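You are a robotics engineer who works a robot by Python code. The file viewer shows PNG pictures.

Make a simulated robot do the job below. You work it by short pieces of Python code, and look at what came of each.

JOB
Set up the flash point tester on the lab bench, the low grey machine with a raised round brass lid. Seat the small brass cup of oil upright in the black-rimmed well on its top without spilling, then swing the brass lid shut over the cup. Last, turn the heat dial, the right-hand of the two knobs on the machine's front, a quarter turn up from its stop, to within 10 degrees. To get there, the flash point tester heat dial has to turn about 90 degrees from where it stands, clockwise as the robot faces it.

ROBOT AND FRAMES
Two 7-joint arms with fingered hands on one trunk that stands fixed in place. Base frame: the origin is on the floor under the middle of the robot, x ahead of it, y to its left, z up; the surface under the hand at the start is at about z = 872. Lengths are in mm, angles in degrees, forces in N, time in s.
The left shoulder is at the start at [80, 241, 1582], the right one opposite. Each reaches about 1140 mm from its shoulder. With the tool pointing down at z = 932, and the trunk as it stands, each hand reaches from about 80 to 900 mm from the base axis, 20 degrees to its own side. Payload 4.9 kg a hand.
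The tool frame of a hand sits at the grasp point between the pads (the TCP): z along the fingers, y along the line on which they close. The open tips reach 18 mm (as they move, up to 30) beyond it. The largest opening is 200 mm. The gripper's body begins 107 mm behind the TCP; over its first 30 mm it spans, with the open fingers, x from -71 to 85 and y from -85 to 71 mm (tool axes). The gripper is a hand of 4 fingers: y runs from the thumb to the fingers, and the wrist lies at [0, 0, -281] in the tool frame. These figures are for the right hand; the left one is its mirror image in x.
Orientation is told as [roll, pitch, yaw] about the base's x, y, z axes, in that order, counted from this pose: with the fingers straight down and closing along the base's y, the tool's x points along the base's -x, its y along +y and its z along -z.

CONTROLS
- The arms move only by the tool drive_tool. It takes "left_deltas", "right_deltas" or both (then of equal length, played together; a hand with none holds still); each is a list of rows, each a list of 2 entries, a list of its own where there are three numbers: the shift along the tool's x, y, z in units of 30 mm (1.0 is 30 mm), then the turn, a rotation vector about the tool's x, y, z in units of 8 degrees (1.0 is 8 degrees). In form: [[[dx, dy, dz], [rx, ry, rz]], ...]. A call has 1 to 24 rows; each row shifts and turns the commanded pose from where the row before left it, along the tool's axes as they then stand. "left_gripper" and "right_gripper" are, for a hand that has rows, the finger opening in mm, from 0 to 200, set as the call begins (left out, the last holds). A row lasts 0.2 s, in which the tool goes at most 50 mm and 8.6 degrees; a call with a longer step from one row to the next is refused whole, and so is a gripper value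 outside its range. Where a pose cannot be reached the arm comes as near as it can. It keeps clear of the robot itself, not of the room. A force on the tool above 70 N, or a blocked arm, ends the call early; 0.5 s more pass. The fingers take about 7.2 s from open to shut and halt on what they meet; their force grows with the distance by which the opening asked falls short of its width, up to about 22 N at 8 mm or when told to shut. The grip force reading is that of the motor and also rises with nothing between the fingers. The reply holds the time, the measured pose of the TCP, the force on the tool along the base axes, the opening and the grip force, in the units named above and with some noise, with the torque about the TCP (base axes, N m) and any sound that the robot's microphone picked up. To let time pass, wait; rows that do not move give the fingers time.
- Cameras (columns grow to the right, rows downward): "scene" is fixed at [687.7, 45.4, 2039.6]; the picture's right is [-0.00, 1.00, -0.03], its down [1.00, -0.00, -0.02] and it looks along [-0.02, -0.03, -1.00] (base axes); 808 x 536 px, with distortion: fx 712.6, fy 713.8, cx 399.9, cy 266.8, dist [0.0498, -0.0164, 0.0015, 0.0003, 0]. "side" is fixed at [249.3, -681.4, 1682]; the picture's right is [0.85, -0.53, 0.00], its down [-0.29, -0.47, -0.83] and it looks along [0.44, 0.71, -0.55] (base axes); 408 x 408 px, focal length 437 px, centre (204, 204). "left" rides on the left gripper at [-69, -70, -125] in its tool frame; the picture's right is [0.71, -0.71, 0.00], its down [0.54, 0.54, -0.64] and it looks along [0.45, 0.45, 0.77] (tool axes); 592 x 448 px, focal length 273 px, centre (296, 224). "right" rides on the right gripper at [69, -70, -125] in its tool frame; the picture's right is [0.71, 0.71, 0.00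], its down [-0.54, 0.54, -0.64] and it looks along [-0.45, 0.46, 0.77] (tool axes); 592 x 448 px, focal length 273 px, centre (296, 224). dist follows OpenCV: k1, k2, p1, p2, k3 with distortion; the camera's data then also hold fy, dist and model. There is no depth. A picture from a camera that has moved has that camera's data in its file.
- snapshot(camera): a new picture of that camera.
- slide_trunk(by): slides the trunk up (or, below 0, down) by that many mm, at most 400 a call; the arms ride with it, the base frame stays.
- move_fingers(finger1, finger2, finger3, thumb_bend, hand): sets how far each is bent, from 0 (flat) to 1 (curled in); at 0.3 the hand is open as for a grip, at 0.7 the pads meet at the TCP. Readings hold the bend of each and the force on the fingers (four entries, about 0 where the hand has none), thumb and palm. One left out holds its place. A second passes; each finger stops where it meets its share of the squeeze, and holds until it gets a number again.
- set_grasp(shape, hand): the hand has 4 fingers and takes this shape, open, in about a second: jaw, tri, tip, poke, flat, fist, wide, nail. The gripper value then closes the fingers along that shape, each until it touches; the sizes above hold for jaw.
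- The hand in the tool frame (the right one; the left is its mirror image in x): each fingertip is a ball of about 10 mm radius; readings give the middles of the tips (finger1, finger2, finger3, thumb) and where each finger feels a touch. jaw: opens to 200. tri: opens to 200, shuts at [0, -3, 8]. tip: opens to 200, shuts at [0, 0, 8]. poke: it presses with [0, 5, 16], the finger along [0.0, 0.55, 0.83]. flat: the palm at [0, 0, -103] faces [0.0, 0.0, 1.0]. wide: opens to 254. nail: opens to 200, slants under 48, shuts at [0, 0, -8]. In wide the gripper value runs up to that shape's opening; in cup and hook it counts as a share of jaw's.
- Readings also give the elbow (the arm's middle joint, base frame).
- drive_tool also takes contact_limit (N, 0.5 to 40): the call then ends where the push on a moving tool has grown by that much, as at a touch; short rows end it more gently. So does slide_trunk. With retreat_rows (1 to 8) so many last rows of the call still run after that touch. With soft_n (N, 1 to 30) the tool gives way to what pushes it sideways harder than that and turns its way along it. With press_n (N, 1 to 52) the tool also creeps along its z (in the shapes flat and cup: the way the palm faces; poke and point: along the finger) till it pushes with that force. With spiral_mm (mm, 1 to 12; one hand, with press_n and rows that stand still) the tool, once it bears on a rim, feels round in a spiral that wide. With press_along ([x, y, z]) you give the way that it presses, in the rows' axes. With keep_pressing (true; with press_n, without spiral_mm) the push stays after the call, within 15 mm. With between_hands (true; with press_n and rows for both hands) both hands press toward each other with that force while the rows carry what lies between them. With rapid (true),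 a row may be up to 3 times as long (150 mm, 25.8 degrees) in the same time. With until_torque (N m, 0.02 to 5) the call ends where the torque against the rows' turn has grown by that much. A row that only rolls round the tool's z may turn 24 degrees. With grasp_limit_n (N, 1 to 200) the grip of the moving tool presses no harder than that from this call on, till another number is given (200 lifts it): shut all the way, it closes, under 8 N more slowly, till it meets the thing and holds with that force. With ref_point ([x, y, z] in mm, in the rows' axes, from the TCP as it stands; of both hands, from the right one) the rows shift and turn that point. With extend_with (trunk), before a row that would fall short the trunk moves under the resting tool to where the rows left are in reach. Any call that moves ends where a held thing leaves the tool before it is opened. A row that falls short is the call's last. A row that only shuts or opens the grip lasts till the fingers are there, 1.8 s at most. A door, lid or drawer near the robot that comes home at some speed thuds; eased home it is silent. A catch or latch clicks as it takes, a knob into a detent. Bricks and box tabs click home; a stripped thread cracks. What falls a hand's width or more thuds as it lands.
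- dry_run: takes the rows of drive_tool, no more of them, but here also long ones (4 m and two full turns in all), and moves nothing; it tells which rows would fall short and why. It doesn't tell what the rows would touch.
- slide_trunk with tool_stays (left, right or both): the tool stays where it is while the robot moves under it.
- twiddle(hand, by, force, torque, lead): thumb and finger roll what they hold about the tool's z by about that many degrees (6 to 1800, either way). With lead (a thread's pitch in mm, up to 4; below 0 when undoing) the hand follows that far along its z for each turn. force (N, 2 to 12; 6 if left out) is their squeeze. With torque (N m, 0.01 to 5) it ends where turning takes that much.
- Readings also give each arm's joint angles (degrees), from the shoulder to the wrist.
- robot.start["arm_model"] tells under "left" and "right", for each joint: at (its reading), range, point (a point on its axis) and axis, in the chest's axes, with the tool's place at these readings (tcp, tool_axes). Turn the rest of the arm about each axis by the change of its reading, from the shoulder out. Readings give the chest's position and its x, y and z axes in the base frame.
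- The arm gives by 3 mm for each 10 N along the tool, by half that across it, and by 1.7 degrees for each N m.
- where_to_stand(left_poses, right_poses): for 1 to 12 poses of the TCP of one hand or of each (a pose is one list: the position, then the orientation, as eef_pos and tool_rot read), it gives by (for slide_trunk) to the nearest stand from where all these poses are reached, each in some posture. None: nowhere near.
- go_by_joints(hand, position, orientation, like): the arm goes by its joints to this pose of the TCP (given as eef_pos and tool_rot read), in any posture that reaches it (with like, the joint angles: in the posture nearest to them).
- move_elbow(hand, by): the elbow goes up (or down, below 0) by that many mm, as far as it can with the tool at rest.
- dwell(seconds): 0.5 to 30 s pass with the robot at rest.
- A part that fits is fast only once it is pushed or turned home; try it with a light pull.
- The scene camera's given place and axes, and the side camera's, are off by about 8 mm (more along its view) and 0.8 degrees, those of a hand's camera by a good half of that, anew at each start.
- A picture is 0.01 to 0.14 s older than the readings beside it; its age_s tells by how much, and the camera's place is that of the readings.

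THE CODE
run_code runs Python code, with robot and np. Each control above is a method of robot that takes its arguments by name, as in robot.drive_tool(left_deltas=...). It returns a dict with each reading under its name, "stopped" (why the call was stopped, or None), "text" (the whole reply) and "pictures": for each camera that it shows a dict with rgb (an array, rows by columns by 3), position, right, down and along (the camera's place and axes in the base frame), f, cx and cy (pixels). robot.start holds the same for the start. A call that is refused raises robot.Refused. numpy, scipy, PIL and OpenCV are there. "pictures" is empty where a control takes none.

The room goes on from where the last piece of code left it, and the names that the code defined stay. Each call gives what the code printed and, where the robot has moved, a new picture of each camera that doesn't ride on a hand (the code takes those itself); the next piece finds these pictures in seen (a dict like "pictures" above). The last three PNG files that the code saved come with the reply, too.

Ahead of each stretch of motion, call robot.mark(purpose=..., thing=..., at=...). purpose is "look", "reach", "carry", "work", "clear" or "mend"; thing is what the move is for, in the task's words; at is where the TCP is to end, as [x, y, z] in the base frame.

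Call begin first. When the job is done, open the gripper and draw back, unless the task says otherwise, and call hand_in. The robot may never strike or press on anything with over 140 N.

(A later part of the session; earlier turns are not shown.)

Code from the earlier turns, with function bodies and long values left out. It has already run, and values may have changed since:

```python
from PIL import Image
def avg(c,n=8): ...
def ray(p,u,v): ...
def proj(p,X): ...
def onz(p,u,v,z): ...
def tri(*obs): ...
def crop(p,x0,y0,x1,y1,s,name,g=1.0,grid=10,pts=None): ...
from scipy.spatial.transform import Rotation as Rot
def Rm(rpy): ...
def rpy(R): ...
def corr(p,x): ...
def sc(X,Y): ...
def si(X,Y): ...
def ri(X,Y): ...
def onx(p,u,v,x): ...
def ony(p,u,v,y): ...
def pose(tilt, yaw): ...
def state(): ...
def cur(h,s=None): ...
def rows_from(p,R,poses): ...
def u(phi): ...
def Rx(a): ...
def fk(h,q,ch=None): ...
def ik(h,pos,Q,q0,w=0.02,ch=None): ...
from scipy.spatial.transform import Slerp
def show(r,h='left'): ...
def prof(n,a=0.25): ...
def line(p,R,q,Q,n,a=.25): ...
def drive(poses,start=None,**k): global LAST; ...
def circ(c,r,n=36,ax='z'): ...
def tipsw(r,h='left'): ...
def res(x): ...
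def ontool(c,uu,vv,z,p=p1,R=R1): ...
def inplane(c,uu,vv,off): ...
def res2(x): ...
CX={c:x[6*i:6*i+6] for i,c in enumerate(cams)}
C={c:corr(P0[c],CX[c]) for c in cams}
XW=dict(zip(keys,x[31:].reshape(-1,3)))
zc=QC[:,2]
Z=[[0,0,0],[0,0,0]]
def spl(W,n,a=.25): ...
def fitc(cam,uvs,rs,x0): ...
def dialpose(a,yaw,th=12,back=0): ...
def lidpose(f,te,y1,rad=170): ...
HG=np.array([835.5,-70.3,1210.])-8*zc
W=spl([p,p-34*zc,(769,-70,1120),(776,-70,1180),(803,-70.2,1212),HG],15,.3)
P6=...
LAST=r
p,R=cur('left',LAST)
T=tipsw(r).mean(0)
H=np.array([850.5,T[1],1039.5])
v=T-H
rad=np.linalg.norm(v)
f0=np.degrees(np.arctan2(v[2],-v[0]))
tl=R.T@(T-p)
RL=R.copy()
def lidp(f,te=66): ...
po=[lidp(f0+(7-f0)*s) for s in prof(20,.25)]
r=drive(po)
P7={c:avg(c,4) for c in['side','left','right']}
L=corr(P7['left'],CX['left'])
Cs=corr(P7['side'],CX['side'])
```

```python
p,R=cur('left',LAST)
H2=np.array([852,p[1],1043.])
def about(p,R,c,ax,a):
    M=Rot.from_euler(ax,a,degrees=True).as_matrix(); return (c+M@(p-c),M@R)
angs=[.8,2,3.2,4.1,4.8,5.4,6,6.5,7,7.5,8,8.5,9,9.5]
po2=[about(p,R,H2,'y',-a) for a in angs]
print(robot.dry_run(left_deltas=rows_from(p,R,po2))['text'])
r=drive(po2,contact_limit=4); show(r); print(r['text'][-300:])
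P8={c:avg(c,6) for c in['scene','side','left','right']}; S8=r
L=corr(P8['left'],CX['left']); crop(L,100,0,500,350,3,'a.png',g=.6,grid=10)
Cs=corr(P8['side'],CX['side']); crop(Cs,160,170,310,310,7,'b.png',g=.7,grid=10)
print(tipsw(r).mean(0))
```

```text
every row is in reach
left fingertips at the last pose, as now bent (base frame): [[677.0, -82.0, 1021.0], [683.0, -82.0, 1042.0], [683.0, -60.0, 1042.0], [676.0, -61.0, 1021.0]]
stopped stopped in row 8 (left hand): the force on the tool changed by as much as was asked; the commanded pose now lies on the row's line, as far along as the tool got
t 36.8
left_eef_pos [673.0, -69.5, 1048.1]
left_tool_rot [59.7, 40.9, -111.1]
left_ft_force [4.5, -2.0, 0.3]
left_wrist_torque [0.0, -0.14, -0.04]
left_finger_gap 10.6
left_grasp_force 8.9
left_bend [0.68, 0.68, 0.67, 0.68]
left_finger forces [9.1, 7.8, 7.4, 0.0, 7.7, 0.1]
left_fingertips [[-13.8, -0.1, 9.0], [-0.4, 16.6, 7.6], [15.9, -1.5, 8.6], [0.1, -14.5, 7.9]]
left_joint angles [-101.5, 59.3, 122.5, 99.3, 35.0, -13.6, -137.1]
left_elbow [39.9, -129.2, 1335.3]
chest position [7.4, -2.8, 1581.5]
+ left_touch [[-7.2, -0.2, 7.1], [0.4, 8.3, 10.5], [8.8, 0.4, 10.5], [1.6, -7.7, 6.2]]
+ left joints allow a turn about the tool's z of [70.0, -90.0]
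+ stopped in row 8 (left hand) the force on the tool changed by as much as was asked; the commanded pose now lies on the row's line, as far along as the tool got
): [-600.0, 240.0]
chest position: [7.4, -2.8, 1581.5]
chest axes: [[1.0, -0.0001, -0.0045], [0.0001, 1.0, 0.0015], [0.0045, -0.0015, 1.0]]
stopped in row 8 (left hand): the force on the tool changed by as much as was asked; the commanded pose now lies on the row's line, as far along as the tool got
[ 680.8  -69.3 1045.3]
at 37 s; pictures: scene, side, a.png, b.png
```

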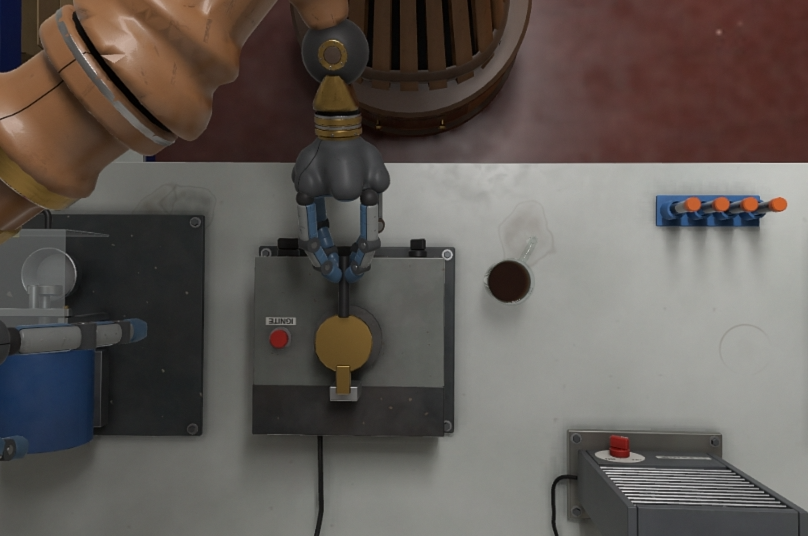

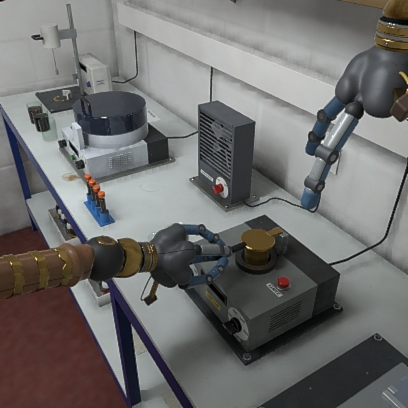

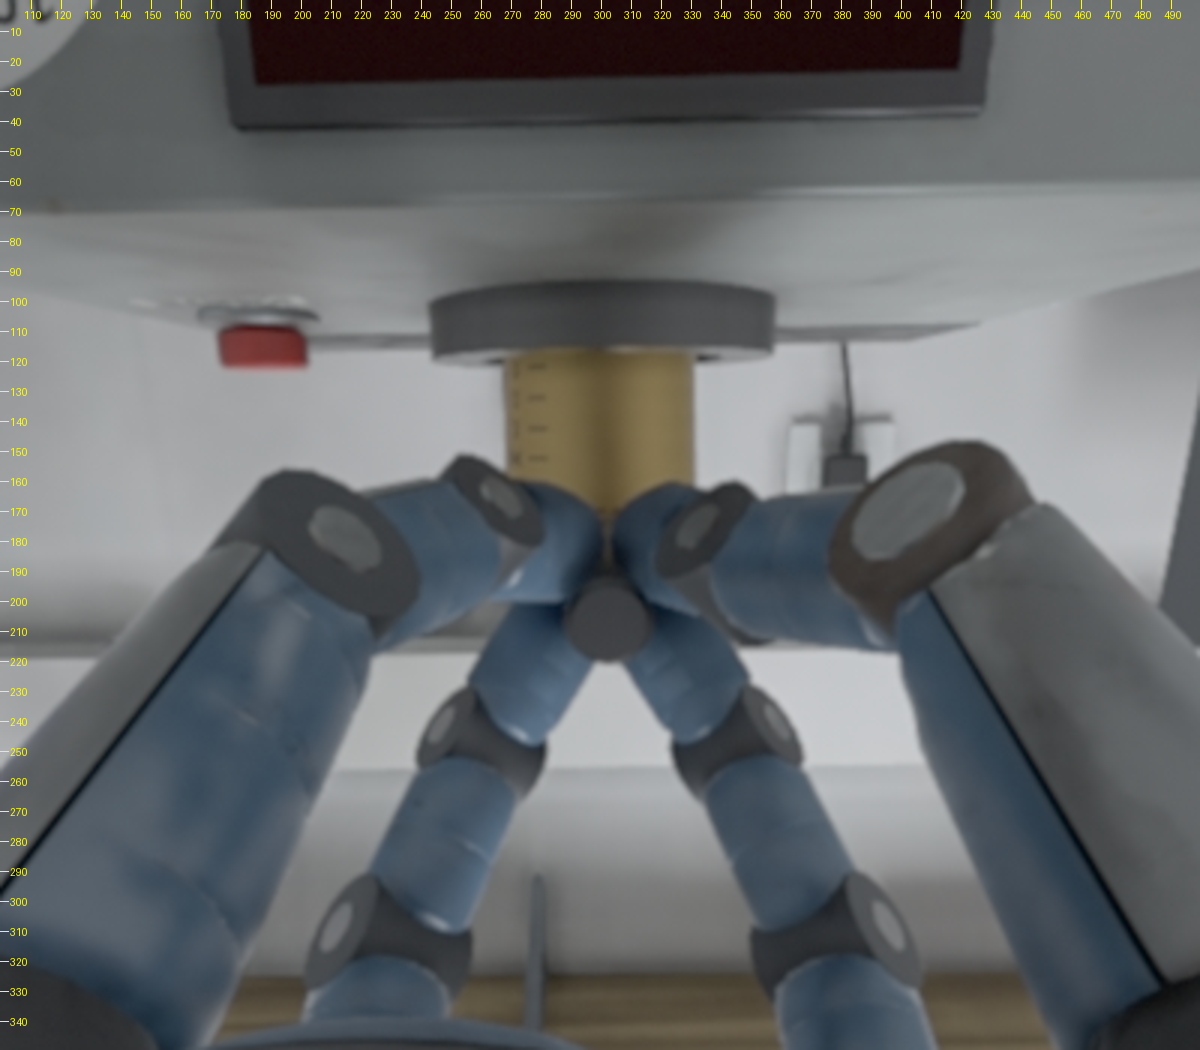

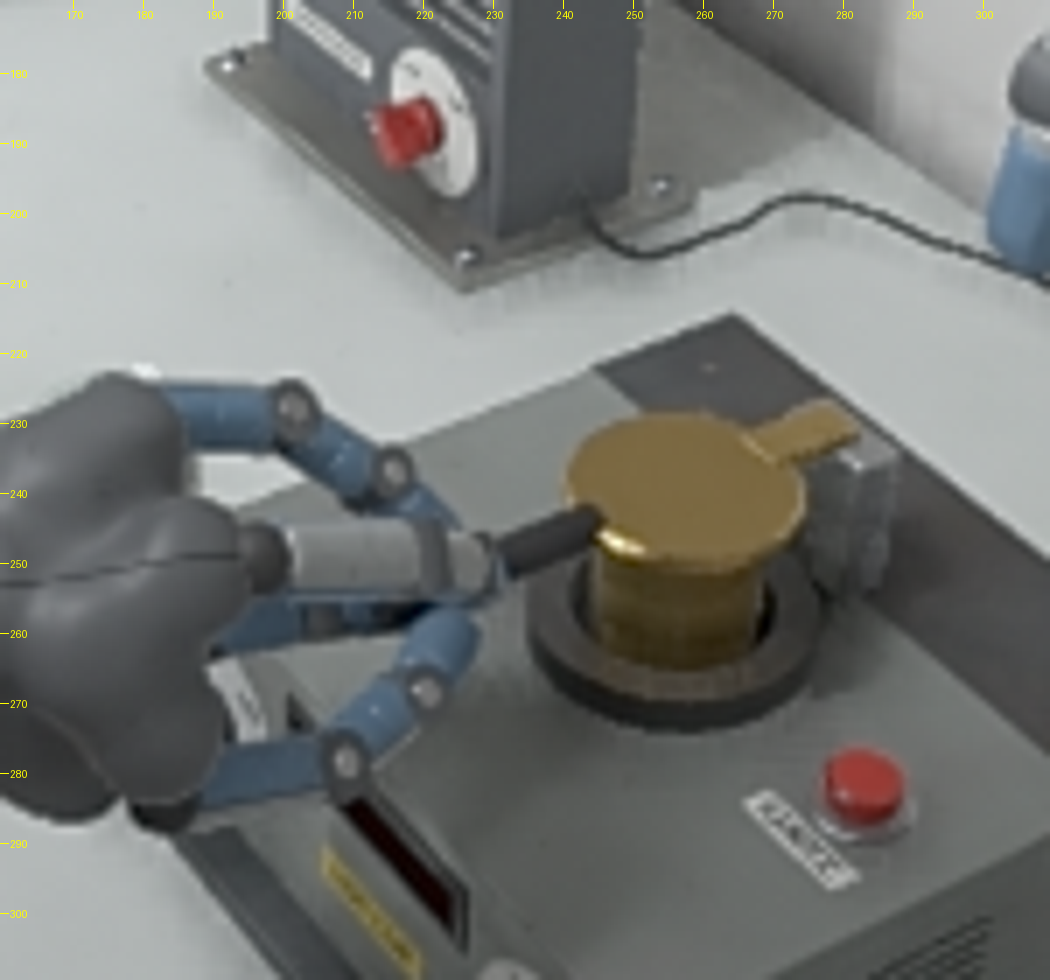

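```python
p,R=cur('left',LAST)
r=drive([(p+[0.3,0,-1],R)]+[(p+[0.6,0,-2],R)]*4); show(r); print(tipsw(r).mean(0))
```

```text
stopped None
t 37.9
left_eef_pos [673.2, -70.7, 1046.6]
left_tool_rot [59.8, 41.1, -110.8]
left_ft_force [6.6, 0.4, 2.9]
left_wrist_torque [0.03, -0.18, 0.01]
left_finger_gap 10.5
left_grasp_force 7.8
left_bend [0.68, 0.67, 0.67, 0.68]
left_finger forces [8.1, 8.0, 8.7, 0.0, 7.5, 0.0]
left_fingertips [[-13.8, -0.1, 9.0], [-0.4, 16.6, 7.6], [16.6, 0.0, 9.3], [0.1, -14.5, 7.9]]
left_joint angles [-101.8, 58.8, 122.3, 99.0, 35.3, -13.0, -137.0]
left_elbow [37.0, -129.0, 1331.2]
chest position [7.3, -2.3, 1581.6]
+ left_mean force [6.26, -0.36, 3.15]
+ left_touch [[-6.6, 0.1, 7.2], [1.0, 9.3, 9.5], [10.0, -0.1, 10.3], [0.0, -8.1, 6.1]]
+ right_mean force [0.36, -0.13, 0.39]
+ left joints allow a turn about the tool's z of [80.0, -90.0]
[ 681.3  -70.6 1044.1]
at 38 s; pictures: scene, side
```

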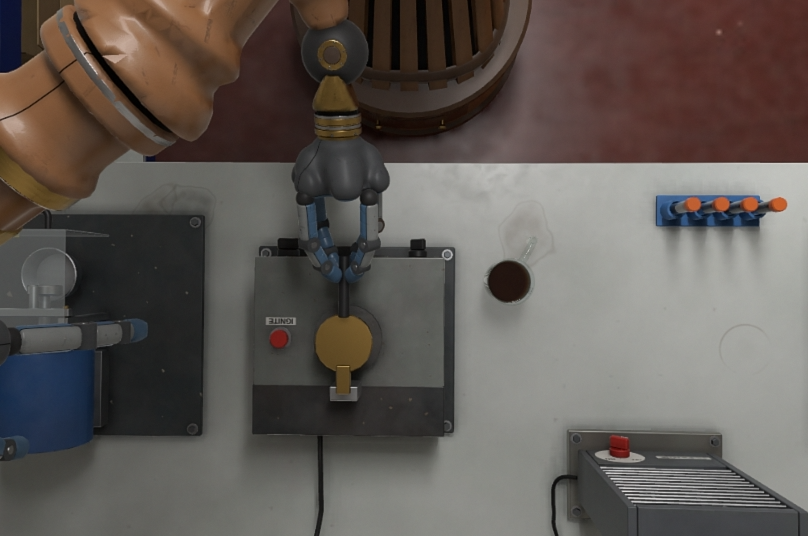

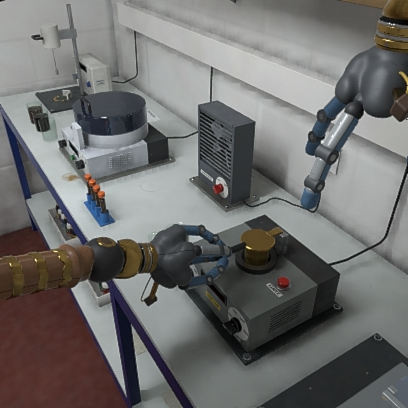

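```python
P9={c:avg(c,8) for c in['scene','side','left','right']}; S9=r
a=np.abs(P9['side']['rgbf']-P8['side']['rgbf']).mean(2)[215:280,200:300]
Image.fromarray(np.clip(a*12,0,255).astype(np.uint8)).resize((800,520),0).save('a.png')
Cc=corr(P9['scene'],CX['scene']); crop(Cc,270,230,400,410,6,'b.png',g=.7)
Cr=corr(P9['right'],CX['right']); crop(Cr,320,70,460,240,7,'c.png',g=.7)
print('face centre',onx(C['side'],237.9,323.2,660))
print('wing',tri(sc(190,68),ri(660,160),(C['side'],231.7,332.5)),tri(sc(295,68),ri(704,219),(C['side'],223.2,322.8)))
print([onz(*sc(*a),928) for a in [(190,66),(296,66),(190,122),(296,122),(190,155),(298,155)]])
L6=corr(P6['left'],CX['left']);L7=corr(P7['left'],CX['left']);L8=corr(P8['left'],CX['left'])
print('top front edge',tri((L7,300,23.7),(L8,300,65.3)),onx(L7,300,23.7,660.5),onx(L8,300,65.3,660.5))
print('btn',tri((L8,187.5,121.5),(C['scene'],278.3,338.7)),XW['btn'])
p,R=cur('left',LAST)
D=np.array([635.5,-170,927.5])
pre,Qp=dialpose(-45,90,back=45)
W=spl([p,p+[-25,0,1],p+[-52,-6,-6],(592,-118,988),pre],18,.25)
d=np.r_[0,np.cumsum(np.linalg.norm(np.diff(np.vstack([p,W]),axis=0),axis=1))][1:]
s=np.clip((d-25)/(d[-1]-25),0,1); sl=Slerp([0,1],Rot.from_matrix([R,Qp]))
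po3=[(w,sl(t).as_matrix()) for w,t in zip(W,s)]
rw=rows_from(p,R,po3); print(W,[round(np.linalg.norm(x_[1])*8,1) for x_ in rw])
print(robot.dry_run(left_deltas=rows_from(p,R,po3+[dialpose(a,90) for a in(-45,-15,15,50)]+[dialpose(50,90,back=70)]))['text'])
```

```text
face centre [ 660.  -169.6  924.7]
wing (array([ 630.3, -186.3,  929.9]), [np.float64(0.6), np.float64(0.5), np.float64(0.9)]) (array([ 629.9, -154.4,  928.4]), [np.float64(1.0), np.float64(1.5), np.float64(1.2)])
[array([ 629.3, -186.1,  928. ]), array([ 629.2, -153.1,  928. ]), array([ 646.7, -186. ,  928. ]), array([ 646.6, -153. ,  928. ]), array([ 656.9, -185.9,  928. ]), array([ 656.8, -152.3,  928. ])]
top front edge (array([655.5, -71.1, 982. ]), [np.float64(0.2), np.float64(0.2)]) [660.5 -71.3 979.7] [660.5 -70.8 980.9]
btn (array([ 779.2, -169.5,  997.2]), [np.float64(0.0), np.float64(0.0)]) [ 779.4 -170.6  992.2]
[[ 670.9  -70.6 1046.8]
 [ 664.2  -70.4 1047.4]
 [ 654.   -70.4 1047.8]
 [ 641.5  -71.4 1046.9]
 [ 628.7  -74.1 1043.8]
 [ 617.4  -78.5 1038.3]
 [ 608.6  -84.8 1030.3]
 [ 602.3  -92.1 1020.9]
 [ 597.9  -99.9 1010.9]
 [ 594.8 -108.  1000.6]
 [ 592.5 -116.2  990.2]
 [ 590.4 -124.6  979.9]
 [ 588.6 -133.1  969.6]
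 [ 587.  -141.6  959.4]
 [ 585.7 -149.7  949.9]
 [ 584.6 -156.4  942.1]
 [ 583.9 -160.7  937. ]
 [ 583.7 -162.2  935.3]] [np.float64(0.0), np.float64(0.0), np.float64(0.0), np.float64(3.7), np.float64(7.2), np.float64(7.2), np.float64(7.2), np.float64(7.2), np.float64(7.2), np.float64(7.2), np.float64(7.2), np.float64(7.2), np.float64(7.2), np.float64(7.2), np.float64(6.7), np.float64(5.5), np.float64(3.6), np.float64(1.2)]
left hand would fall short: row 5, 6, 7, 8, 9, 10, 11, 12, 13, 14, 15, 16, 17, 18, 19, 20, 21, 22, 23 (row 5: the arm would meet the robot's body; short by 14.0 mm and 7.0 degrees; another posture of the arm reaches the last pose; with extend_with the robot looks for a place from which the rows are in reach)
left fingertips at the last pose, as now bent (base frame): [[566.0, -173.0, 946.0], [562.0, -170.0, 926.0], [566.0, -193.0, 923.0], [568.0, -193.0, 945.0]]
at 38 s; pictures: scene, side, a.png, b.png, c.png
```

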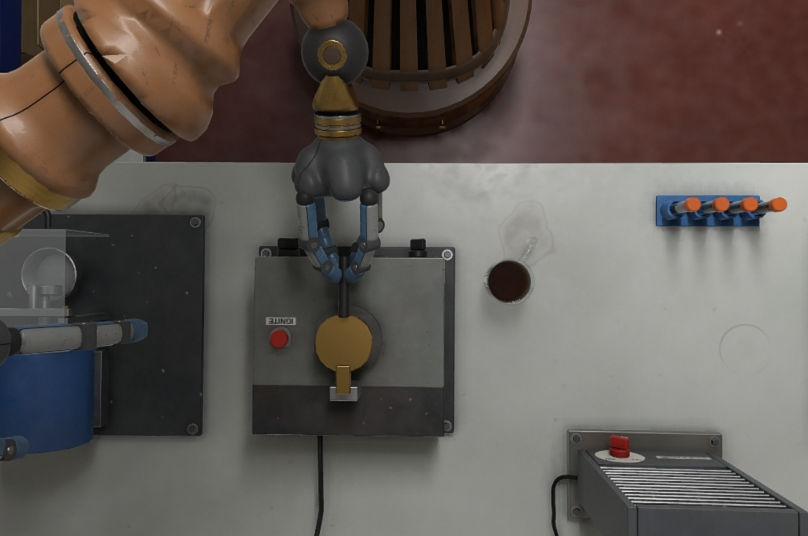

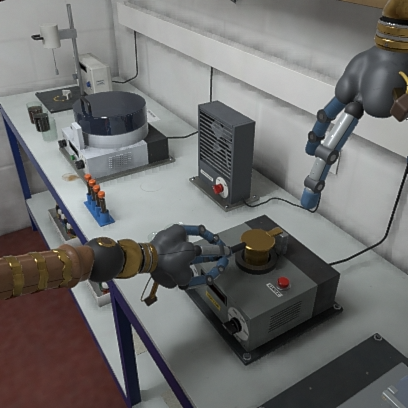

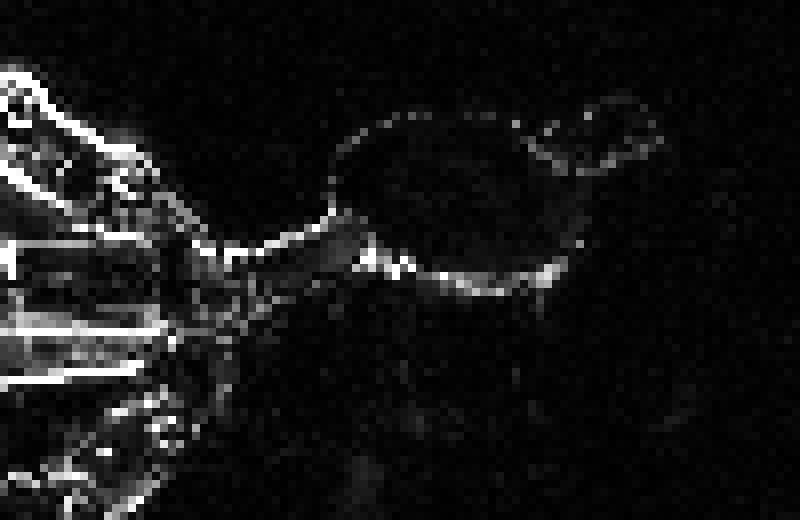

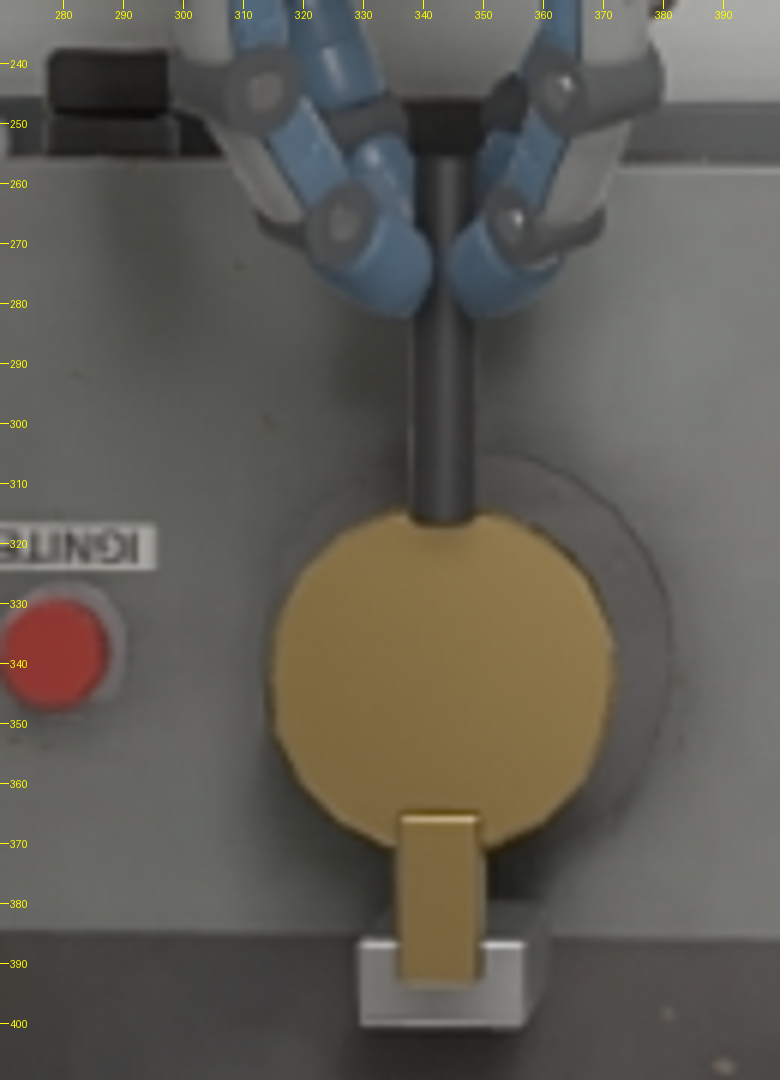

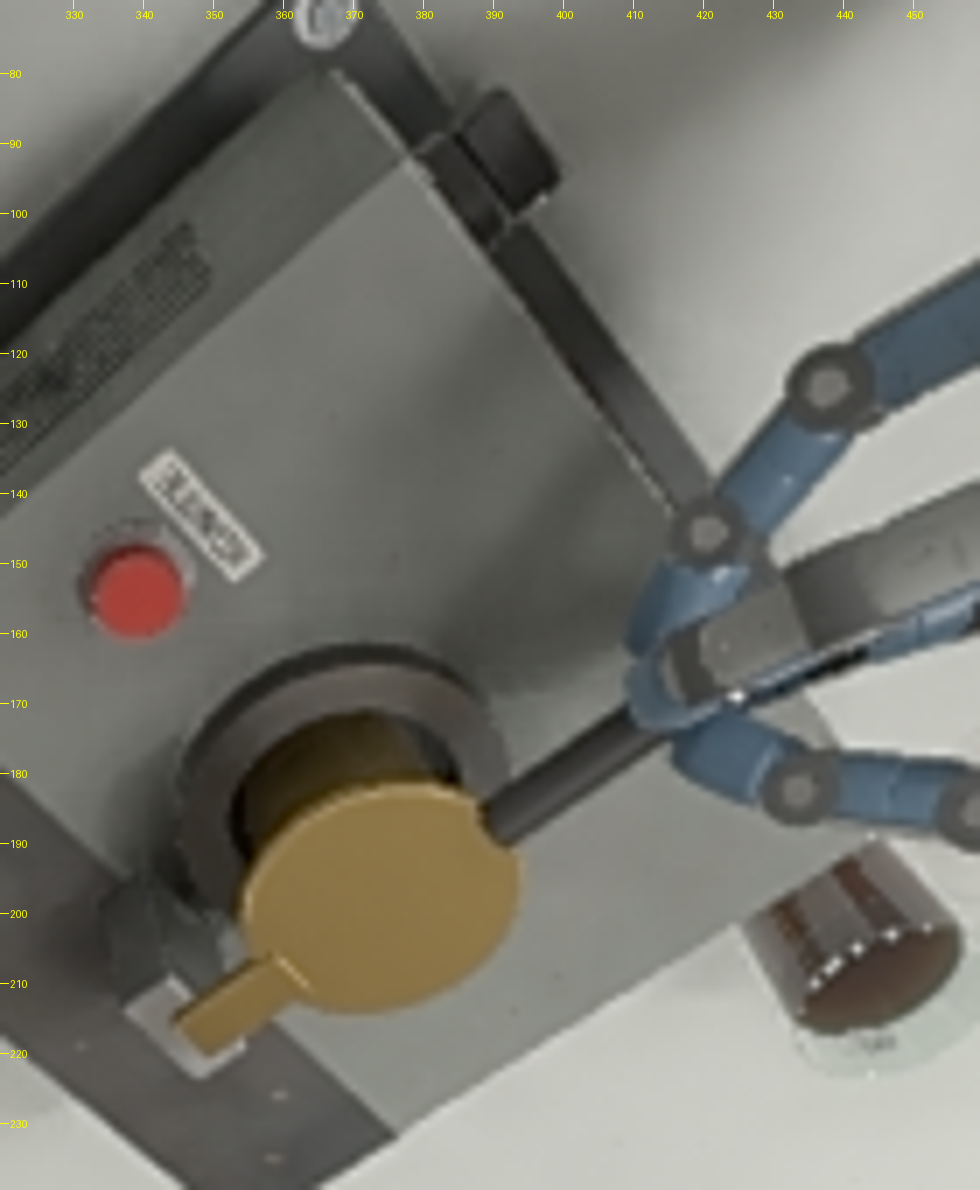

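```python
Cs=corr(P9['side'],CX['side'])
for n,uv in dict(armtop=(279.5,229.2),disctop=(257.5,238.7),h1=(244.5,244.3),h2=(231.6,250.1),rim=(257.2,242.3)).items(): print(n,ony(Cs,*uv,-70.3))
crop(Cs,220,215,300,275,14,'a.png',g=.7,pts=proj(Cs,[[x_,-70.3,1041] for x_ in range(660,860,10)]))
p,R=cur('left',LAST)
D=np.array([635.5,-169.7,927.])
def transit(WP,Qp,n=18,d0=10,mid=None):
    W=spl([p]+WP,n,.25)
    d=np.cumsum(np.linalg.norm(np.diff(np.vstack([p,W]),axis=0),axis=1))
    s=np.clip((d-d0)/(d[-1]-d0),0,1); sl=Slerp([0,1],Rot.from_matrix([R,Qp]))
    out=[]
    for w,t in zip(W,s):
        Q=sl(t).as_matrix()
        if mid is not None: Q=Rot.from_rotvec(np.array(mid)*np.sin(np.pi*t),degrees=True).as_matrix()@Q
        out.append((w,Q))
    return out
tail=[dialpose(a,90) for a in(-45,-15,15,50)]+[dialpose(50,90,back=50)]
for back in(25,40):
  pre,Qp=dialpose(-45,90,back=back)
  for name,WP in dict(a=[p+[-20,-1,1],p+[-40,-14,-6],(612,-128,990),pre],b=[p+[-16,-14,0],p+[-34,-45,-10],(615,-150,985),pre]).items():
    for mid in(None,(0,8,0),(0,0,10)):
        print(back,name,mid,robot.dry_run(left_deltas=rows_from(p,R,transit(WP,Qp,mid=mid)+tail))['text'].split('\n')[0][:230])
```

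```text
armtop [ 847.7  -70.3 1044.8]
disctop [ 781.2  -70.3 1043.7]
h1 [ 743.6  -70.3 1043.1]
h2 [ 707.5  -70.3 1041.8]
rim [ 781.3  -70.3 1032.9]
25 a None left hand would fall short: row 4, 5, 6, 7, 8, 9, 10, 11, 12, 13, 14, 15, 16, 17, 18, 19, 20, 21, 22, 23 (row 4: the arm would meet the robot's body; short by 5.0 mm and 3.0 degrees; another posture of the arm reaches the last pos
25 a (0, 8, 0) left hand would fall short: row 5, 6, 7, 8, 9, 10, 11, 12, 13, 14, 15, 16, 17, 18, 19, 20, 21, 22, 23 (row 5: the arm would meet the robot's body; short by 5.0 mm and 2.0 degrees; another posture of the arm reaches the last pose; 
25 a (0, 0, 10) left hand would fall short: row 4, 5, 6, 7, 8, 9, 10, 11, 12, 13, 14, 15, 16, 17, 18, 19, 20, 21, 22, 23 (row 4: the arm would meet the robot's body; short by 6.0 mm and 3.0 degrees; another posture of the arm reaches the last pos
25 b None left hand would fall short: row 4, 5, 6, 7, 8, 9, 10, 11, 12, 13, 14, 15, 16, 17, 18, 19, 20, 21, 22, 23 (row 4: the arm would meet the robot's body; short by 6.0 mm and 3.0 degrees; another posture of the arm reaches the last pos
25 b (0, 8, 0) left hand would fall short: row 6, 7, 8, 9, 10, 11, 12, 13, 14, 15, 16, 17, 18, 19, 20, 21, 22, 23 (row 6: the arm would meet the robot's body; short by 11.0 mm and 6.0 degrees; another posture of the arm reaches the last pose; wi
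25 b (0, 0, 10) left hand would fall short: row 4, 5, 6, 7, 8, 9, 10, 11, 12, 13, 14, 15, 16, 17, 18, 19, 20, 21, 22, 23 (row 4: the arm would meet the robot's body; short by 6.0 mm and 3.0 degrees; another posture of the arm reaches the last pos
40 a None left hand would fall short: row 4, 5, 6, 7, 8, 9, 10, 11, 12, 13, 14, 15, 16, 17, 18, 19, 20, 21, 22, 23 (row 4: the arm would meet the robot's body; short by 5.0 mm and 3.0 degrees; another posture of the arm reaches the last pos
40 a (0, 8, 0) left hand would fall short: row 5, 6, 7, 8, 9, 10, 11, 12, 13, 14, 15, 16, 17, 18, 19, 20, 21, 22, 23 (row 5: the arm would meet the robot's body; short by 5.0 mm and 2.0 degrees; another posture of the arm reaches the last pose; 
40 a (0, 0, 10) left hand would fall short: row 3, 4, 5, 6, 7, 8, 9, 10, 11, 12, 13, 14, 15, 16, 17, 18, 19, 20, 21, 22 (row 3: the arm would meet the robot's body; short by 4.0 mm and 2.0 degrees; another posture of the arm reaches the last pose
40 b None left hand would fall short: row 4, 5, 6, 7, 8, 9, 10, 11, 12, 13, 14, 15, 16, 17, 18, 19, 20, 21, 22, 23 (row 4: the arm would meet the robot's body; short by 6.0 mm and 3.0 degrees; another posture of the arm reaches the last pos
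40 b (0, 8, 0) left hand would fall short: row 6, 7, 8, 9, 10, 11, 12, 13, 14, 15, 16, 17, 18, 19, 20, 21, 22, 23 (row 6: the arm would meet the robot's body; short by 12.0 mm and 6.0 degrees; another posture of the arm reaches the last pose; wi
40 b (0, 0, 10) left hand would fall short: row 4, 5, 6, 7, 8, 9, 10, 11, 12, 13, 14, 15, 16, 17, 18, 19, 20, 21, 22, 23 (row 4: the arm would meet the robot's body; short by 6.0 mm and 3.0 degrees; another posture of the arm reaches the last pos
at 38 s; pictures: scene, side, a.png
```

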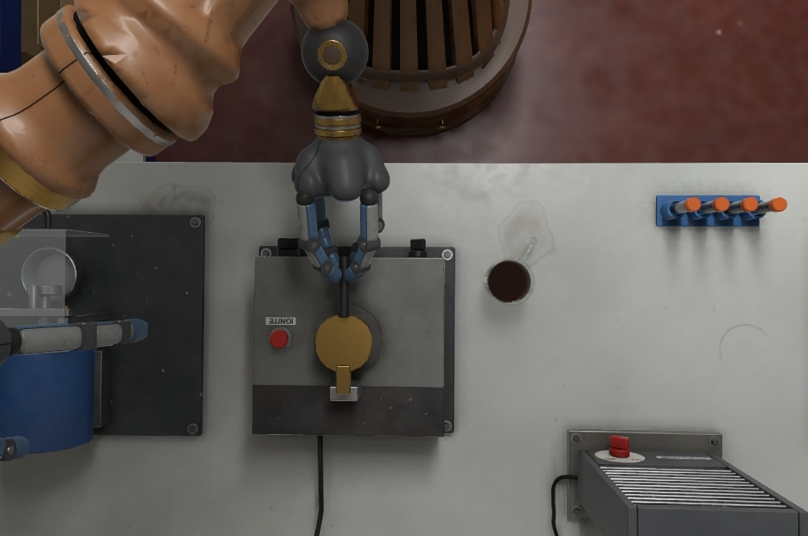

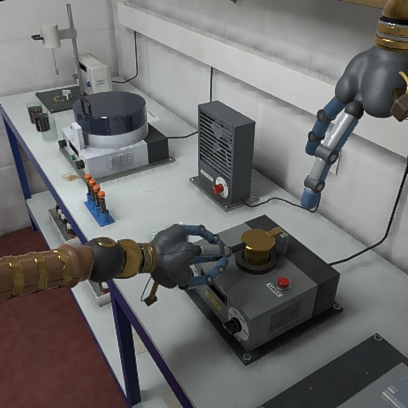

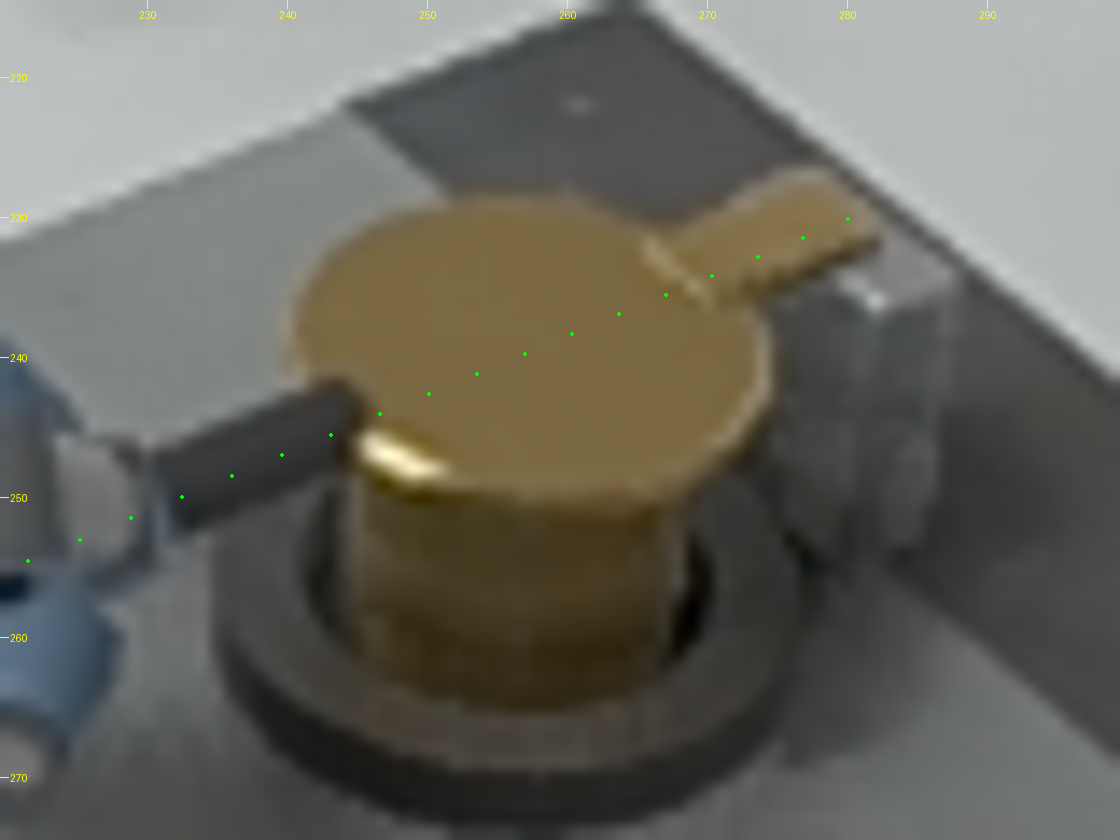

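```python
import time
pre,Qp=dialpose(-45,90,back=35)
def dry(poses): 
    t=robot.dry_run(left_deltas=rows_from(p,R,poses))['text'].split('\n')[0]; return t.replace('left hand would fall short: ','')[:200]
t0=time.time()
print('direct',dry([(pre,Qp)]+tail))
print('back35',dry([(p+[-35,0,0],R)]))
print('back35+pre',dry([(p+[-35,0,0],R),(pre,Qp)]+tail))
for te in(60,50):
    for rz in(-15,0,15):
        Q=Rot.from_euler('z',rz,degrees=True).as_matrix()@pose(te,-135)
        print(te,rz,dry([(p+[-38,0,3],Q),(pre,Qp)]+tail))
print(time.time()-t0)
print(robot.where_to_stand(left_poses=[list(map(float,np.r_[a,rpy(b)])) for a,b in [(pre,Qp)]+tail])['text'])
q=np.array(LAST['left_joint angles'])
for a,b in transit([p+[-20,-1,1],p+[-40,-14,-6],(612,-128,990),pre],Qp)+tail:
    q,e=ik('left',np.array(a),b,q); print(np.array(a),q,round(e,1),fk('left',q)[2][3])
```

```text
direct row 1, 2, 3, 4, 5, 6 (row 1: the arm would meet the robot's body; short by 151.0 mm and 84.0 degrees; another posture of the arm reaches the last pose; with extend_with the robot looks for a place fro
back35 every row is in reach
back35+pre row 2, 3, 4, 5, 6, 7 (row 2: the arm would meet the robot's body; short by 143.0 mm and 86.0 degrees; another posture of the arm reaches the last pose; with extend_with the robot looks for a place fro
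60 -15 row 2, 3, 4, 5, 6, 7 (row 2: the arm would meet the robot's body; short by 117.0 mm and 67.0 degrees; another posture of the arm reaches the last pose; with extend_with the robot looks for a place fro
60 0 row 2, 3, 4, 5, 6, 7 (row 2: the arm would meet the robot's body; short by 141.0 mm and 86.0 degrees; another posture of the arm reaches the last pose; with extend_with the robot looks for a place fro
60 15 row 5, 6, 7 (row 5: joint 3, 7 at its end (1 is at the shoulder); short by 1.0 mm and 19.0 degrees; another posture of the arm reaches the last pose; with extend_with the robot looks for a place from 
50 -15 row 2, 3, 4, 5, 6, 7 (row 2: the arm would meet the robot's body; short by 112.0 mm and 66.0 degrees; another posture of the arm reaches the last pose; with extend_with the robot looks for a place fro
50 0 row 2, 3, 4, 5, 6, 7 (row 2: the arm would meet the robot's body; short by 120.0 mm and 75.0 degrees; another posture of the arm reaches the last pose; with extend_with the robot looks for a place fro
50 15 row 2, 3, 4, 5, 7 (row 2: the arm would meet the robot's body; short by 122.0 mm and 83.0 degrees; another posture of the arm reaches the last pose; with extend_with the robot looks for a place from w
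2.2621288299560547
by: -200.0
[ 671.   -70.6 1046.8] [-101.1   59.1  122.1   98.4   34.9  -13.  -137.2] 0.0 [  41.8 -130.9 1332.3]
[ 664.8  -70.4 1047.4] [-102.1   59.2  122.6   99.1   35.1  -13.  -137. ] 0.0 [  35.6 -130.6 1333. ]
[ 655.2  -71.2 1047.7] [-104.9   57.5  122.4   99.6   34.8  -11.1 -138.3] 0.0 [  19.4 -120.9 1322.2]
[ 644.5  -75.6 1046. ] [-107.    56.9  123.    99.4   44.8   -9.5 -152.8] 0.0 [   6.7 -115.4 1317.8]
[ 635.1  -82.8 1041.9] [-107.    58.1  124.5   99.    56.7  -10.5 -172. ] 5.2 [   4.7 -120.1 1324.9]
[ 627.8  -90.9 1035.7] [-107.    58.1  124.2   98.7   50.3  -10.6 -172. ] 18.9 [   4.8 -119.9 1324.7]
[ 622.4  -99.1 1027.7] [-107.    57.2  123.1   97.4   44.4   -9.3 -172. ] 31.5 [   6.3 -116.8 1319.8]
[ 618.7 -107.1 1018.7] [-107.    55.7  121.4   95.1   39.    -6.7 -172. ] 42.4 [   8.8 -110.7 1311.1]
[ 616.1 -114.7 1009. ] [-107.    53.5  119.1   91.6   33.9   -2.7 -172. ] 51.1 [  12.4 -101.7 1298.8]
[ 613.9 -121.9  998.9] [-107.    55.8  128.5   87.1  -68.    20.7  -79. ] 0.1 [   6.6 -107.9 1308. ]
[ 611.7 -128.9  988.6] [-105.5   55.8  129.8   84.5  -68.5   24.4  -86.2] 0.0 [  15.  -109.6 1308. ]
[ 609.  -135.7  978.3] [-104.3   55.6  131.    81.9  -68.9   27.8  -93.4] 0.0 [  22.5 -109.3 1306.1]
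[ 605.9 -142.3  968. ] [-103.2   55.1  131.9   79.5  -69.4   30.7 -100.3] 0.0 [  29.  -107.7 1302.8]
[ 602.4 -148.6  957.7] [-102.3   54.5  132.7   77.1  -70.    33.3 -107.1] 0.0 [  34.8 -105.1 1298.6]
[ 599.  -154.5  948.1] [-101.6   53.8  133.3   74.8  -70.5   35.5 -113.3] 0.0 [  39.7 -102.  1294.1]
[ 596.  -159.2  940.2] [-101.    53.2  133.7   73.1  -71.    37.  -118.4] 0.0 [  43.5  -99.1 1290.2]
[ 594.1 -162.3  935.1] [-100.7   52.8  133.9   71.9  -71.4   38.  -121.6] 0.0 [  45.9  -97.2 1287.6]
[ 593.4 -163.4  933.3] [-100.6   52.6  134.    71.6  -71.5   38.3 -122.8] 0.0 [  46.7  -96.5 1286.7]
[ 627.7 -168.5  928.2] [ -95.1   51.4  130.8   66.5  -72.    38.1 -124.6] 0.0 [  81.   -92.8 1280.7]
[ 627.7 -169.3  928.6] [ -90.7   57.4  136.3   66.2  -73.2   39.3 -160.7] 0.0 [ 103.9 -119.7 1314.9]
[ 627.7 -170.1  928.6] [ -90.6   62.   139.3   76.   -90.    36.6 -172. ] 53.7 [ 102.2 -139.  1343.1]
[ 627.7 -171.   928.1] [ -97.2   30.3   81.1   50.3 -142.5  -48.  -107.5] 0.0 [  91.2    6.7 1198.2]
[ 578.8 -178.9  934.8] [-107.    25.2   76.6   56.  -126.6  -53.6 -115. ] 0.0 [  59.7   38.9 1180.6]
at 38 s; pictures: scene, side
```

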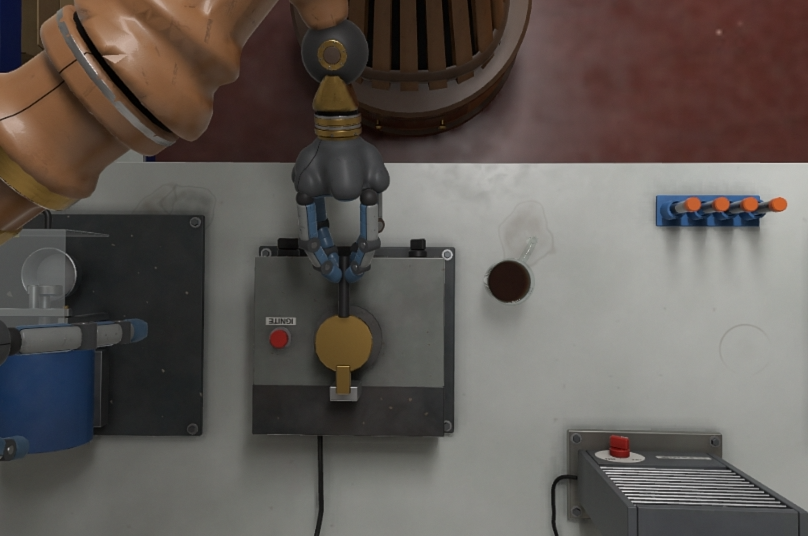

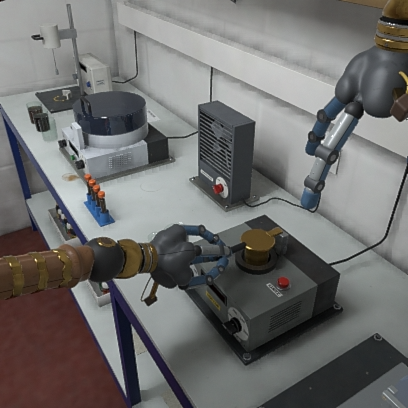

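```python
def Rz(a): return Rot.from_euler('z',a,degrees=True).as_matrix()
def transit2(WP,Qp,roll,n=24,d0=5):
    W=spl([p]+WP,n,.2)
    d=np.cumsum(np.linalg.norm(np.diff(np.vstack([p,W]),axis=0),axis=1))
    s=np.clip((d-d0)/(d[-1]-d0),0,1); sl=Slerp([0,1],Rot.from_matrix([R,Qp@Rz(-roll)]))
    return [(w,sl(t).as_matrix()@Rz(roll*t)) for w,t in zip(W,s)]
def dial2(a,yaw,k=1,c0=0,th=12,back=0):
    c=c0+k*a; Q=Rx(c)@pose(90-th,yaw)@Rz(a-c); return (D-Q[:,2]*(8+back),Q)
for yaw,roll in((0,-180),(90,-270)):
  for k,c0 in((1,0),(.5,0),(0,0),(0,-25)):
    pre,Qp=dial2(-45,yaw,k,c0,back=35)
    tail=[dial2(a,yaw,k,c0) for a in(-45,-15,15,40,55)]+[dial2(50,yaw,k,c0,back=60)]
    print(yaw,k,c0,dry(transit2([p+[-22,-1,1],p+[-44,-10,-5],(608,-124,990),pre],Qp,roll)+tail))
```

```text
Traceback (most recent call last):
  File "code30", line 14, in <module>
    print(yaw,k,c0,dry(transit2([p+[-22,-1,1],p+[-44,-10,-5],(608,-124,990),pre],Qp,roll)+tail))
                   ~~~^^^^^^^^^^^^^^^^^^^^^^^^^^^^^^^^^^^^^^^^^^^^^^^^^^^^^^^^^^^^^^^^^^^^^^^^^
  File "code29", line 5, in dry
    t=robot.dry_run(left_deltas=rows_from(p,R,poses))['text'].split('\n')[0]; return t.replace('left hand would fall short: ','')[:200]
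      ~~~~~~~~~~~~~^^^^^^^^^^^^^^^^^^^^^^^^^^^^^^^^^^
Refused: the rows must be a list of 1 to 24 entries
at 38 s; pictures: none, as the robot has not moved
```

```python
for yaw,roll in((0,-180),(90,-270)):
  for k,c0 in((1,0),(.5,0),(0,0),(0,-25)):
    pre,Qp=dial2(-45,yaw,k,c0,back=35)
    tail=[dial2(a,yaw,k,c0) for a in(-45,-15,15,40,55)]+[dial2(50,yaw,k,c0,back=60)]
    print(yaw,k,c0,dry(transit2([p+[-22,-1,1],p+[-44,-10,-5],(608,-124,990),pre],Qp,roll,n=18)+tail))
```

```text
0 1 0 every row is in reach
0 0.5 0 every row is in reach
0 0 0 every row is in reach
0 0 -25 every row is in reach
90 1 0 every row is in reach
90 0.5 0 every row is in reach
90 0 0 every row is in reach
90 0 -25 every row is in reach
at 38 s; pictures: scene, side
```

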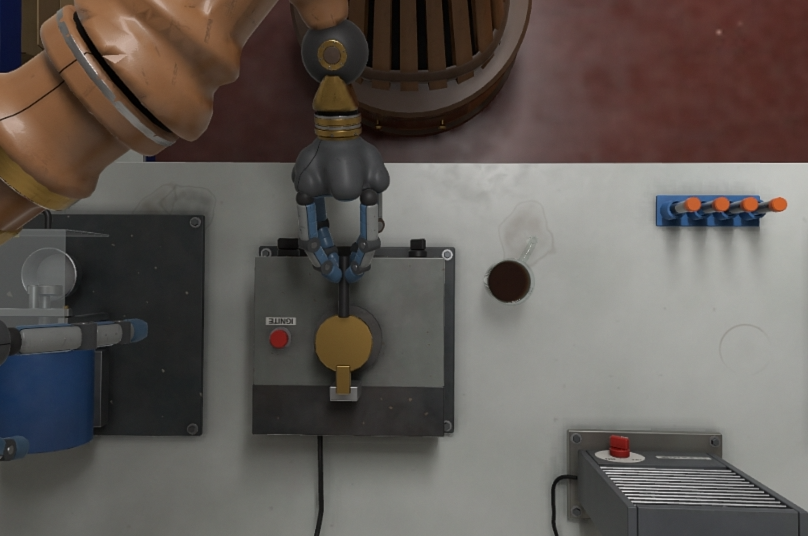

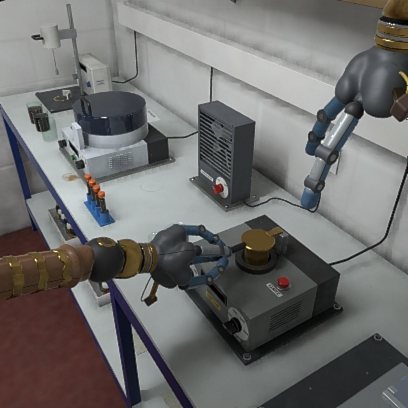

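```python
D=np.array([635.5,-169.7,927.5])
pre,Qp=dial2(-45,0,back=35); pre=pre+[0,0,3]
po3=transit2([p+[-22,-1,1],p+[-44,-10,-5],(608,-124,990),pre],Qp,-180,n=24,d0=3)
rw=rows_from(p,R,po3); mx=max(np.linalg.norm(x_[1])*8 for x_ in rw); print(mx)
def lowest(w,Q,rk=84):
    pts=[[sx*rk,o,-50] for sx in(1,-1) for o in(11,-11)]+[[o,sx*rk,-50] for sx in(1,-1) for o in(11,-11)]+[[-83,-84,-125]]
    return (np.array(pts)@Q.T+w)[:,2].min()
print([round(lowest(*a)) for a in po3])
dr=dry(po3); print(dr)
if dr.startswith('every'):
    robot.mark(purpose='clear',thing='brass lid',at=list(map(float,p)))
    r=robot.drive_tool(left_deltas=[Z],left_gripper=42); LAST=r; print(r['t'],r['left_finger_gap'],r['left_eef_pos'],r['stopped'])
    if r['left_finger_gap']>38:
        robot.mark(purpose='reach',thing='heat dial',at=list(map(float,dial2(-45,0)[0])))
        r=drive(po3,**({'rapid':True} if mx>8.4 else {})); show(r); print(pre,rpy(Qp))
        PA={c:avg(c,6) for c in['scene','side','left','right']}; SA=r
        L=corr(PA['left'],CX['left']); crop(L,150,30,450,330,4,'a.png',g=.6,grid=10,pts=proj(L,np.vstack([tipsw(r),circ([647,D[1],D[2]],16.5,ax='x')])))
        Cs=corr(PA['side'],CX['side']); crop(Cs,130,270,270,408,7,'b.png',g=.7,grid=10,pts=proj(Cs,tipsw(r)))
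        Cc=corr(PA['scene'],CX['scene']); crop(Cc,230,150,350,270,8,'c.png',g=.7,grid=10,pts=proj(Cc,tipsw(r)))
```

```text
8.889413714655308
[985, 985, 985, 987, 986, 982, 978, 972, 966, 962, 959, 958, 945, 931, 920, 910, 902, 894, 887, 882, 880, 878, 878, 877]
every row is in reach
40.1 40.5 [674.8, -70.3, 1046.2] None
stopped None
t 45.4
left_eef_pos [588.6, -163.9, 937.0]
left_tool_rot [-78.1, -43.2, 73.2]
left_ft_force [-0.5, -0.1, -0.1]
left_wrist_torque [-0.02, 0.03, -0.01]
left_finger_gap 41.1
left_grasp_force 0.1
left_bend [0.61, 0.62, 0.61, 0.62]
left_finger forces [0.0, 0.0, 0.1, 0.0, 0.0, 0.0]
left_fingertips [[-31.2, 0.1, 8.2], [0.4, 30.7, 8.0], [30.6, -0.5, 9.0], [0.0, -30.0, 8.2]]
left_joint angles [-93.8, 59.4, 143.2, 73.5, 93.5, -47.8, -28.4]
left_elbow [81.2, -129.6, 1325.8]
chest position [5.7, -1.6, 1581.0]
+ left joints allow a turn about the tool's z of [140.0, -200.0]
[ 593.4 -163.4  936.8] [-78.3 -43.8  73.3]
at 45 s; pictures: scene, side, a.png, b.png, c.png
```

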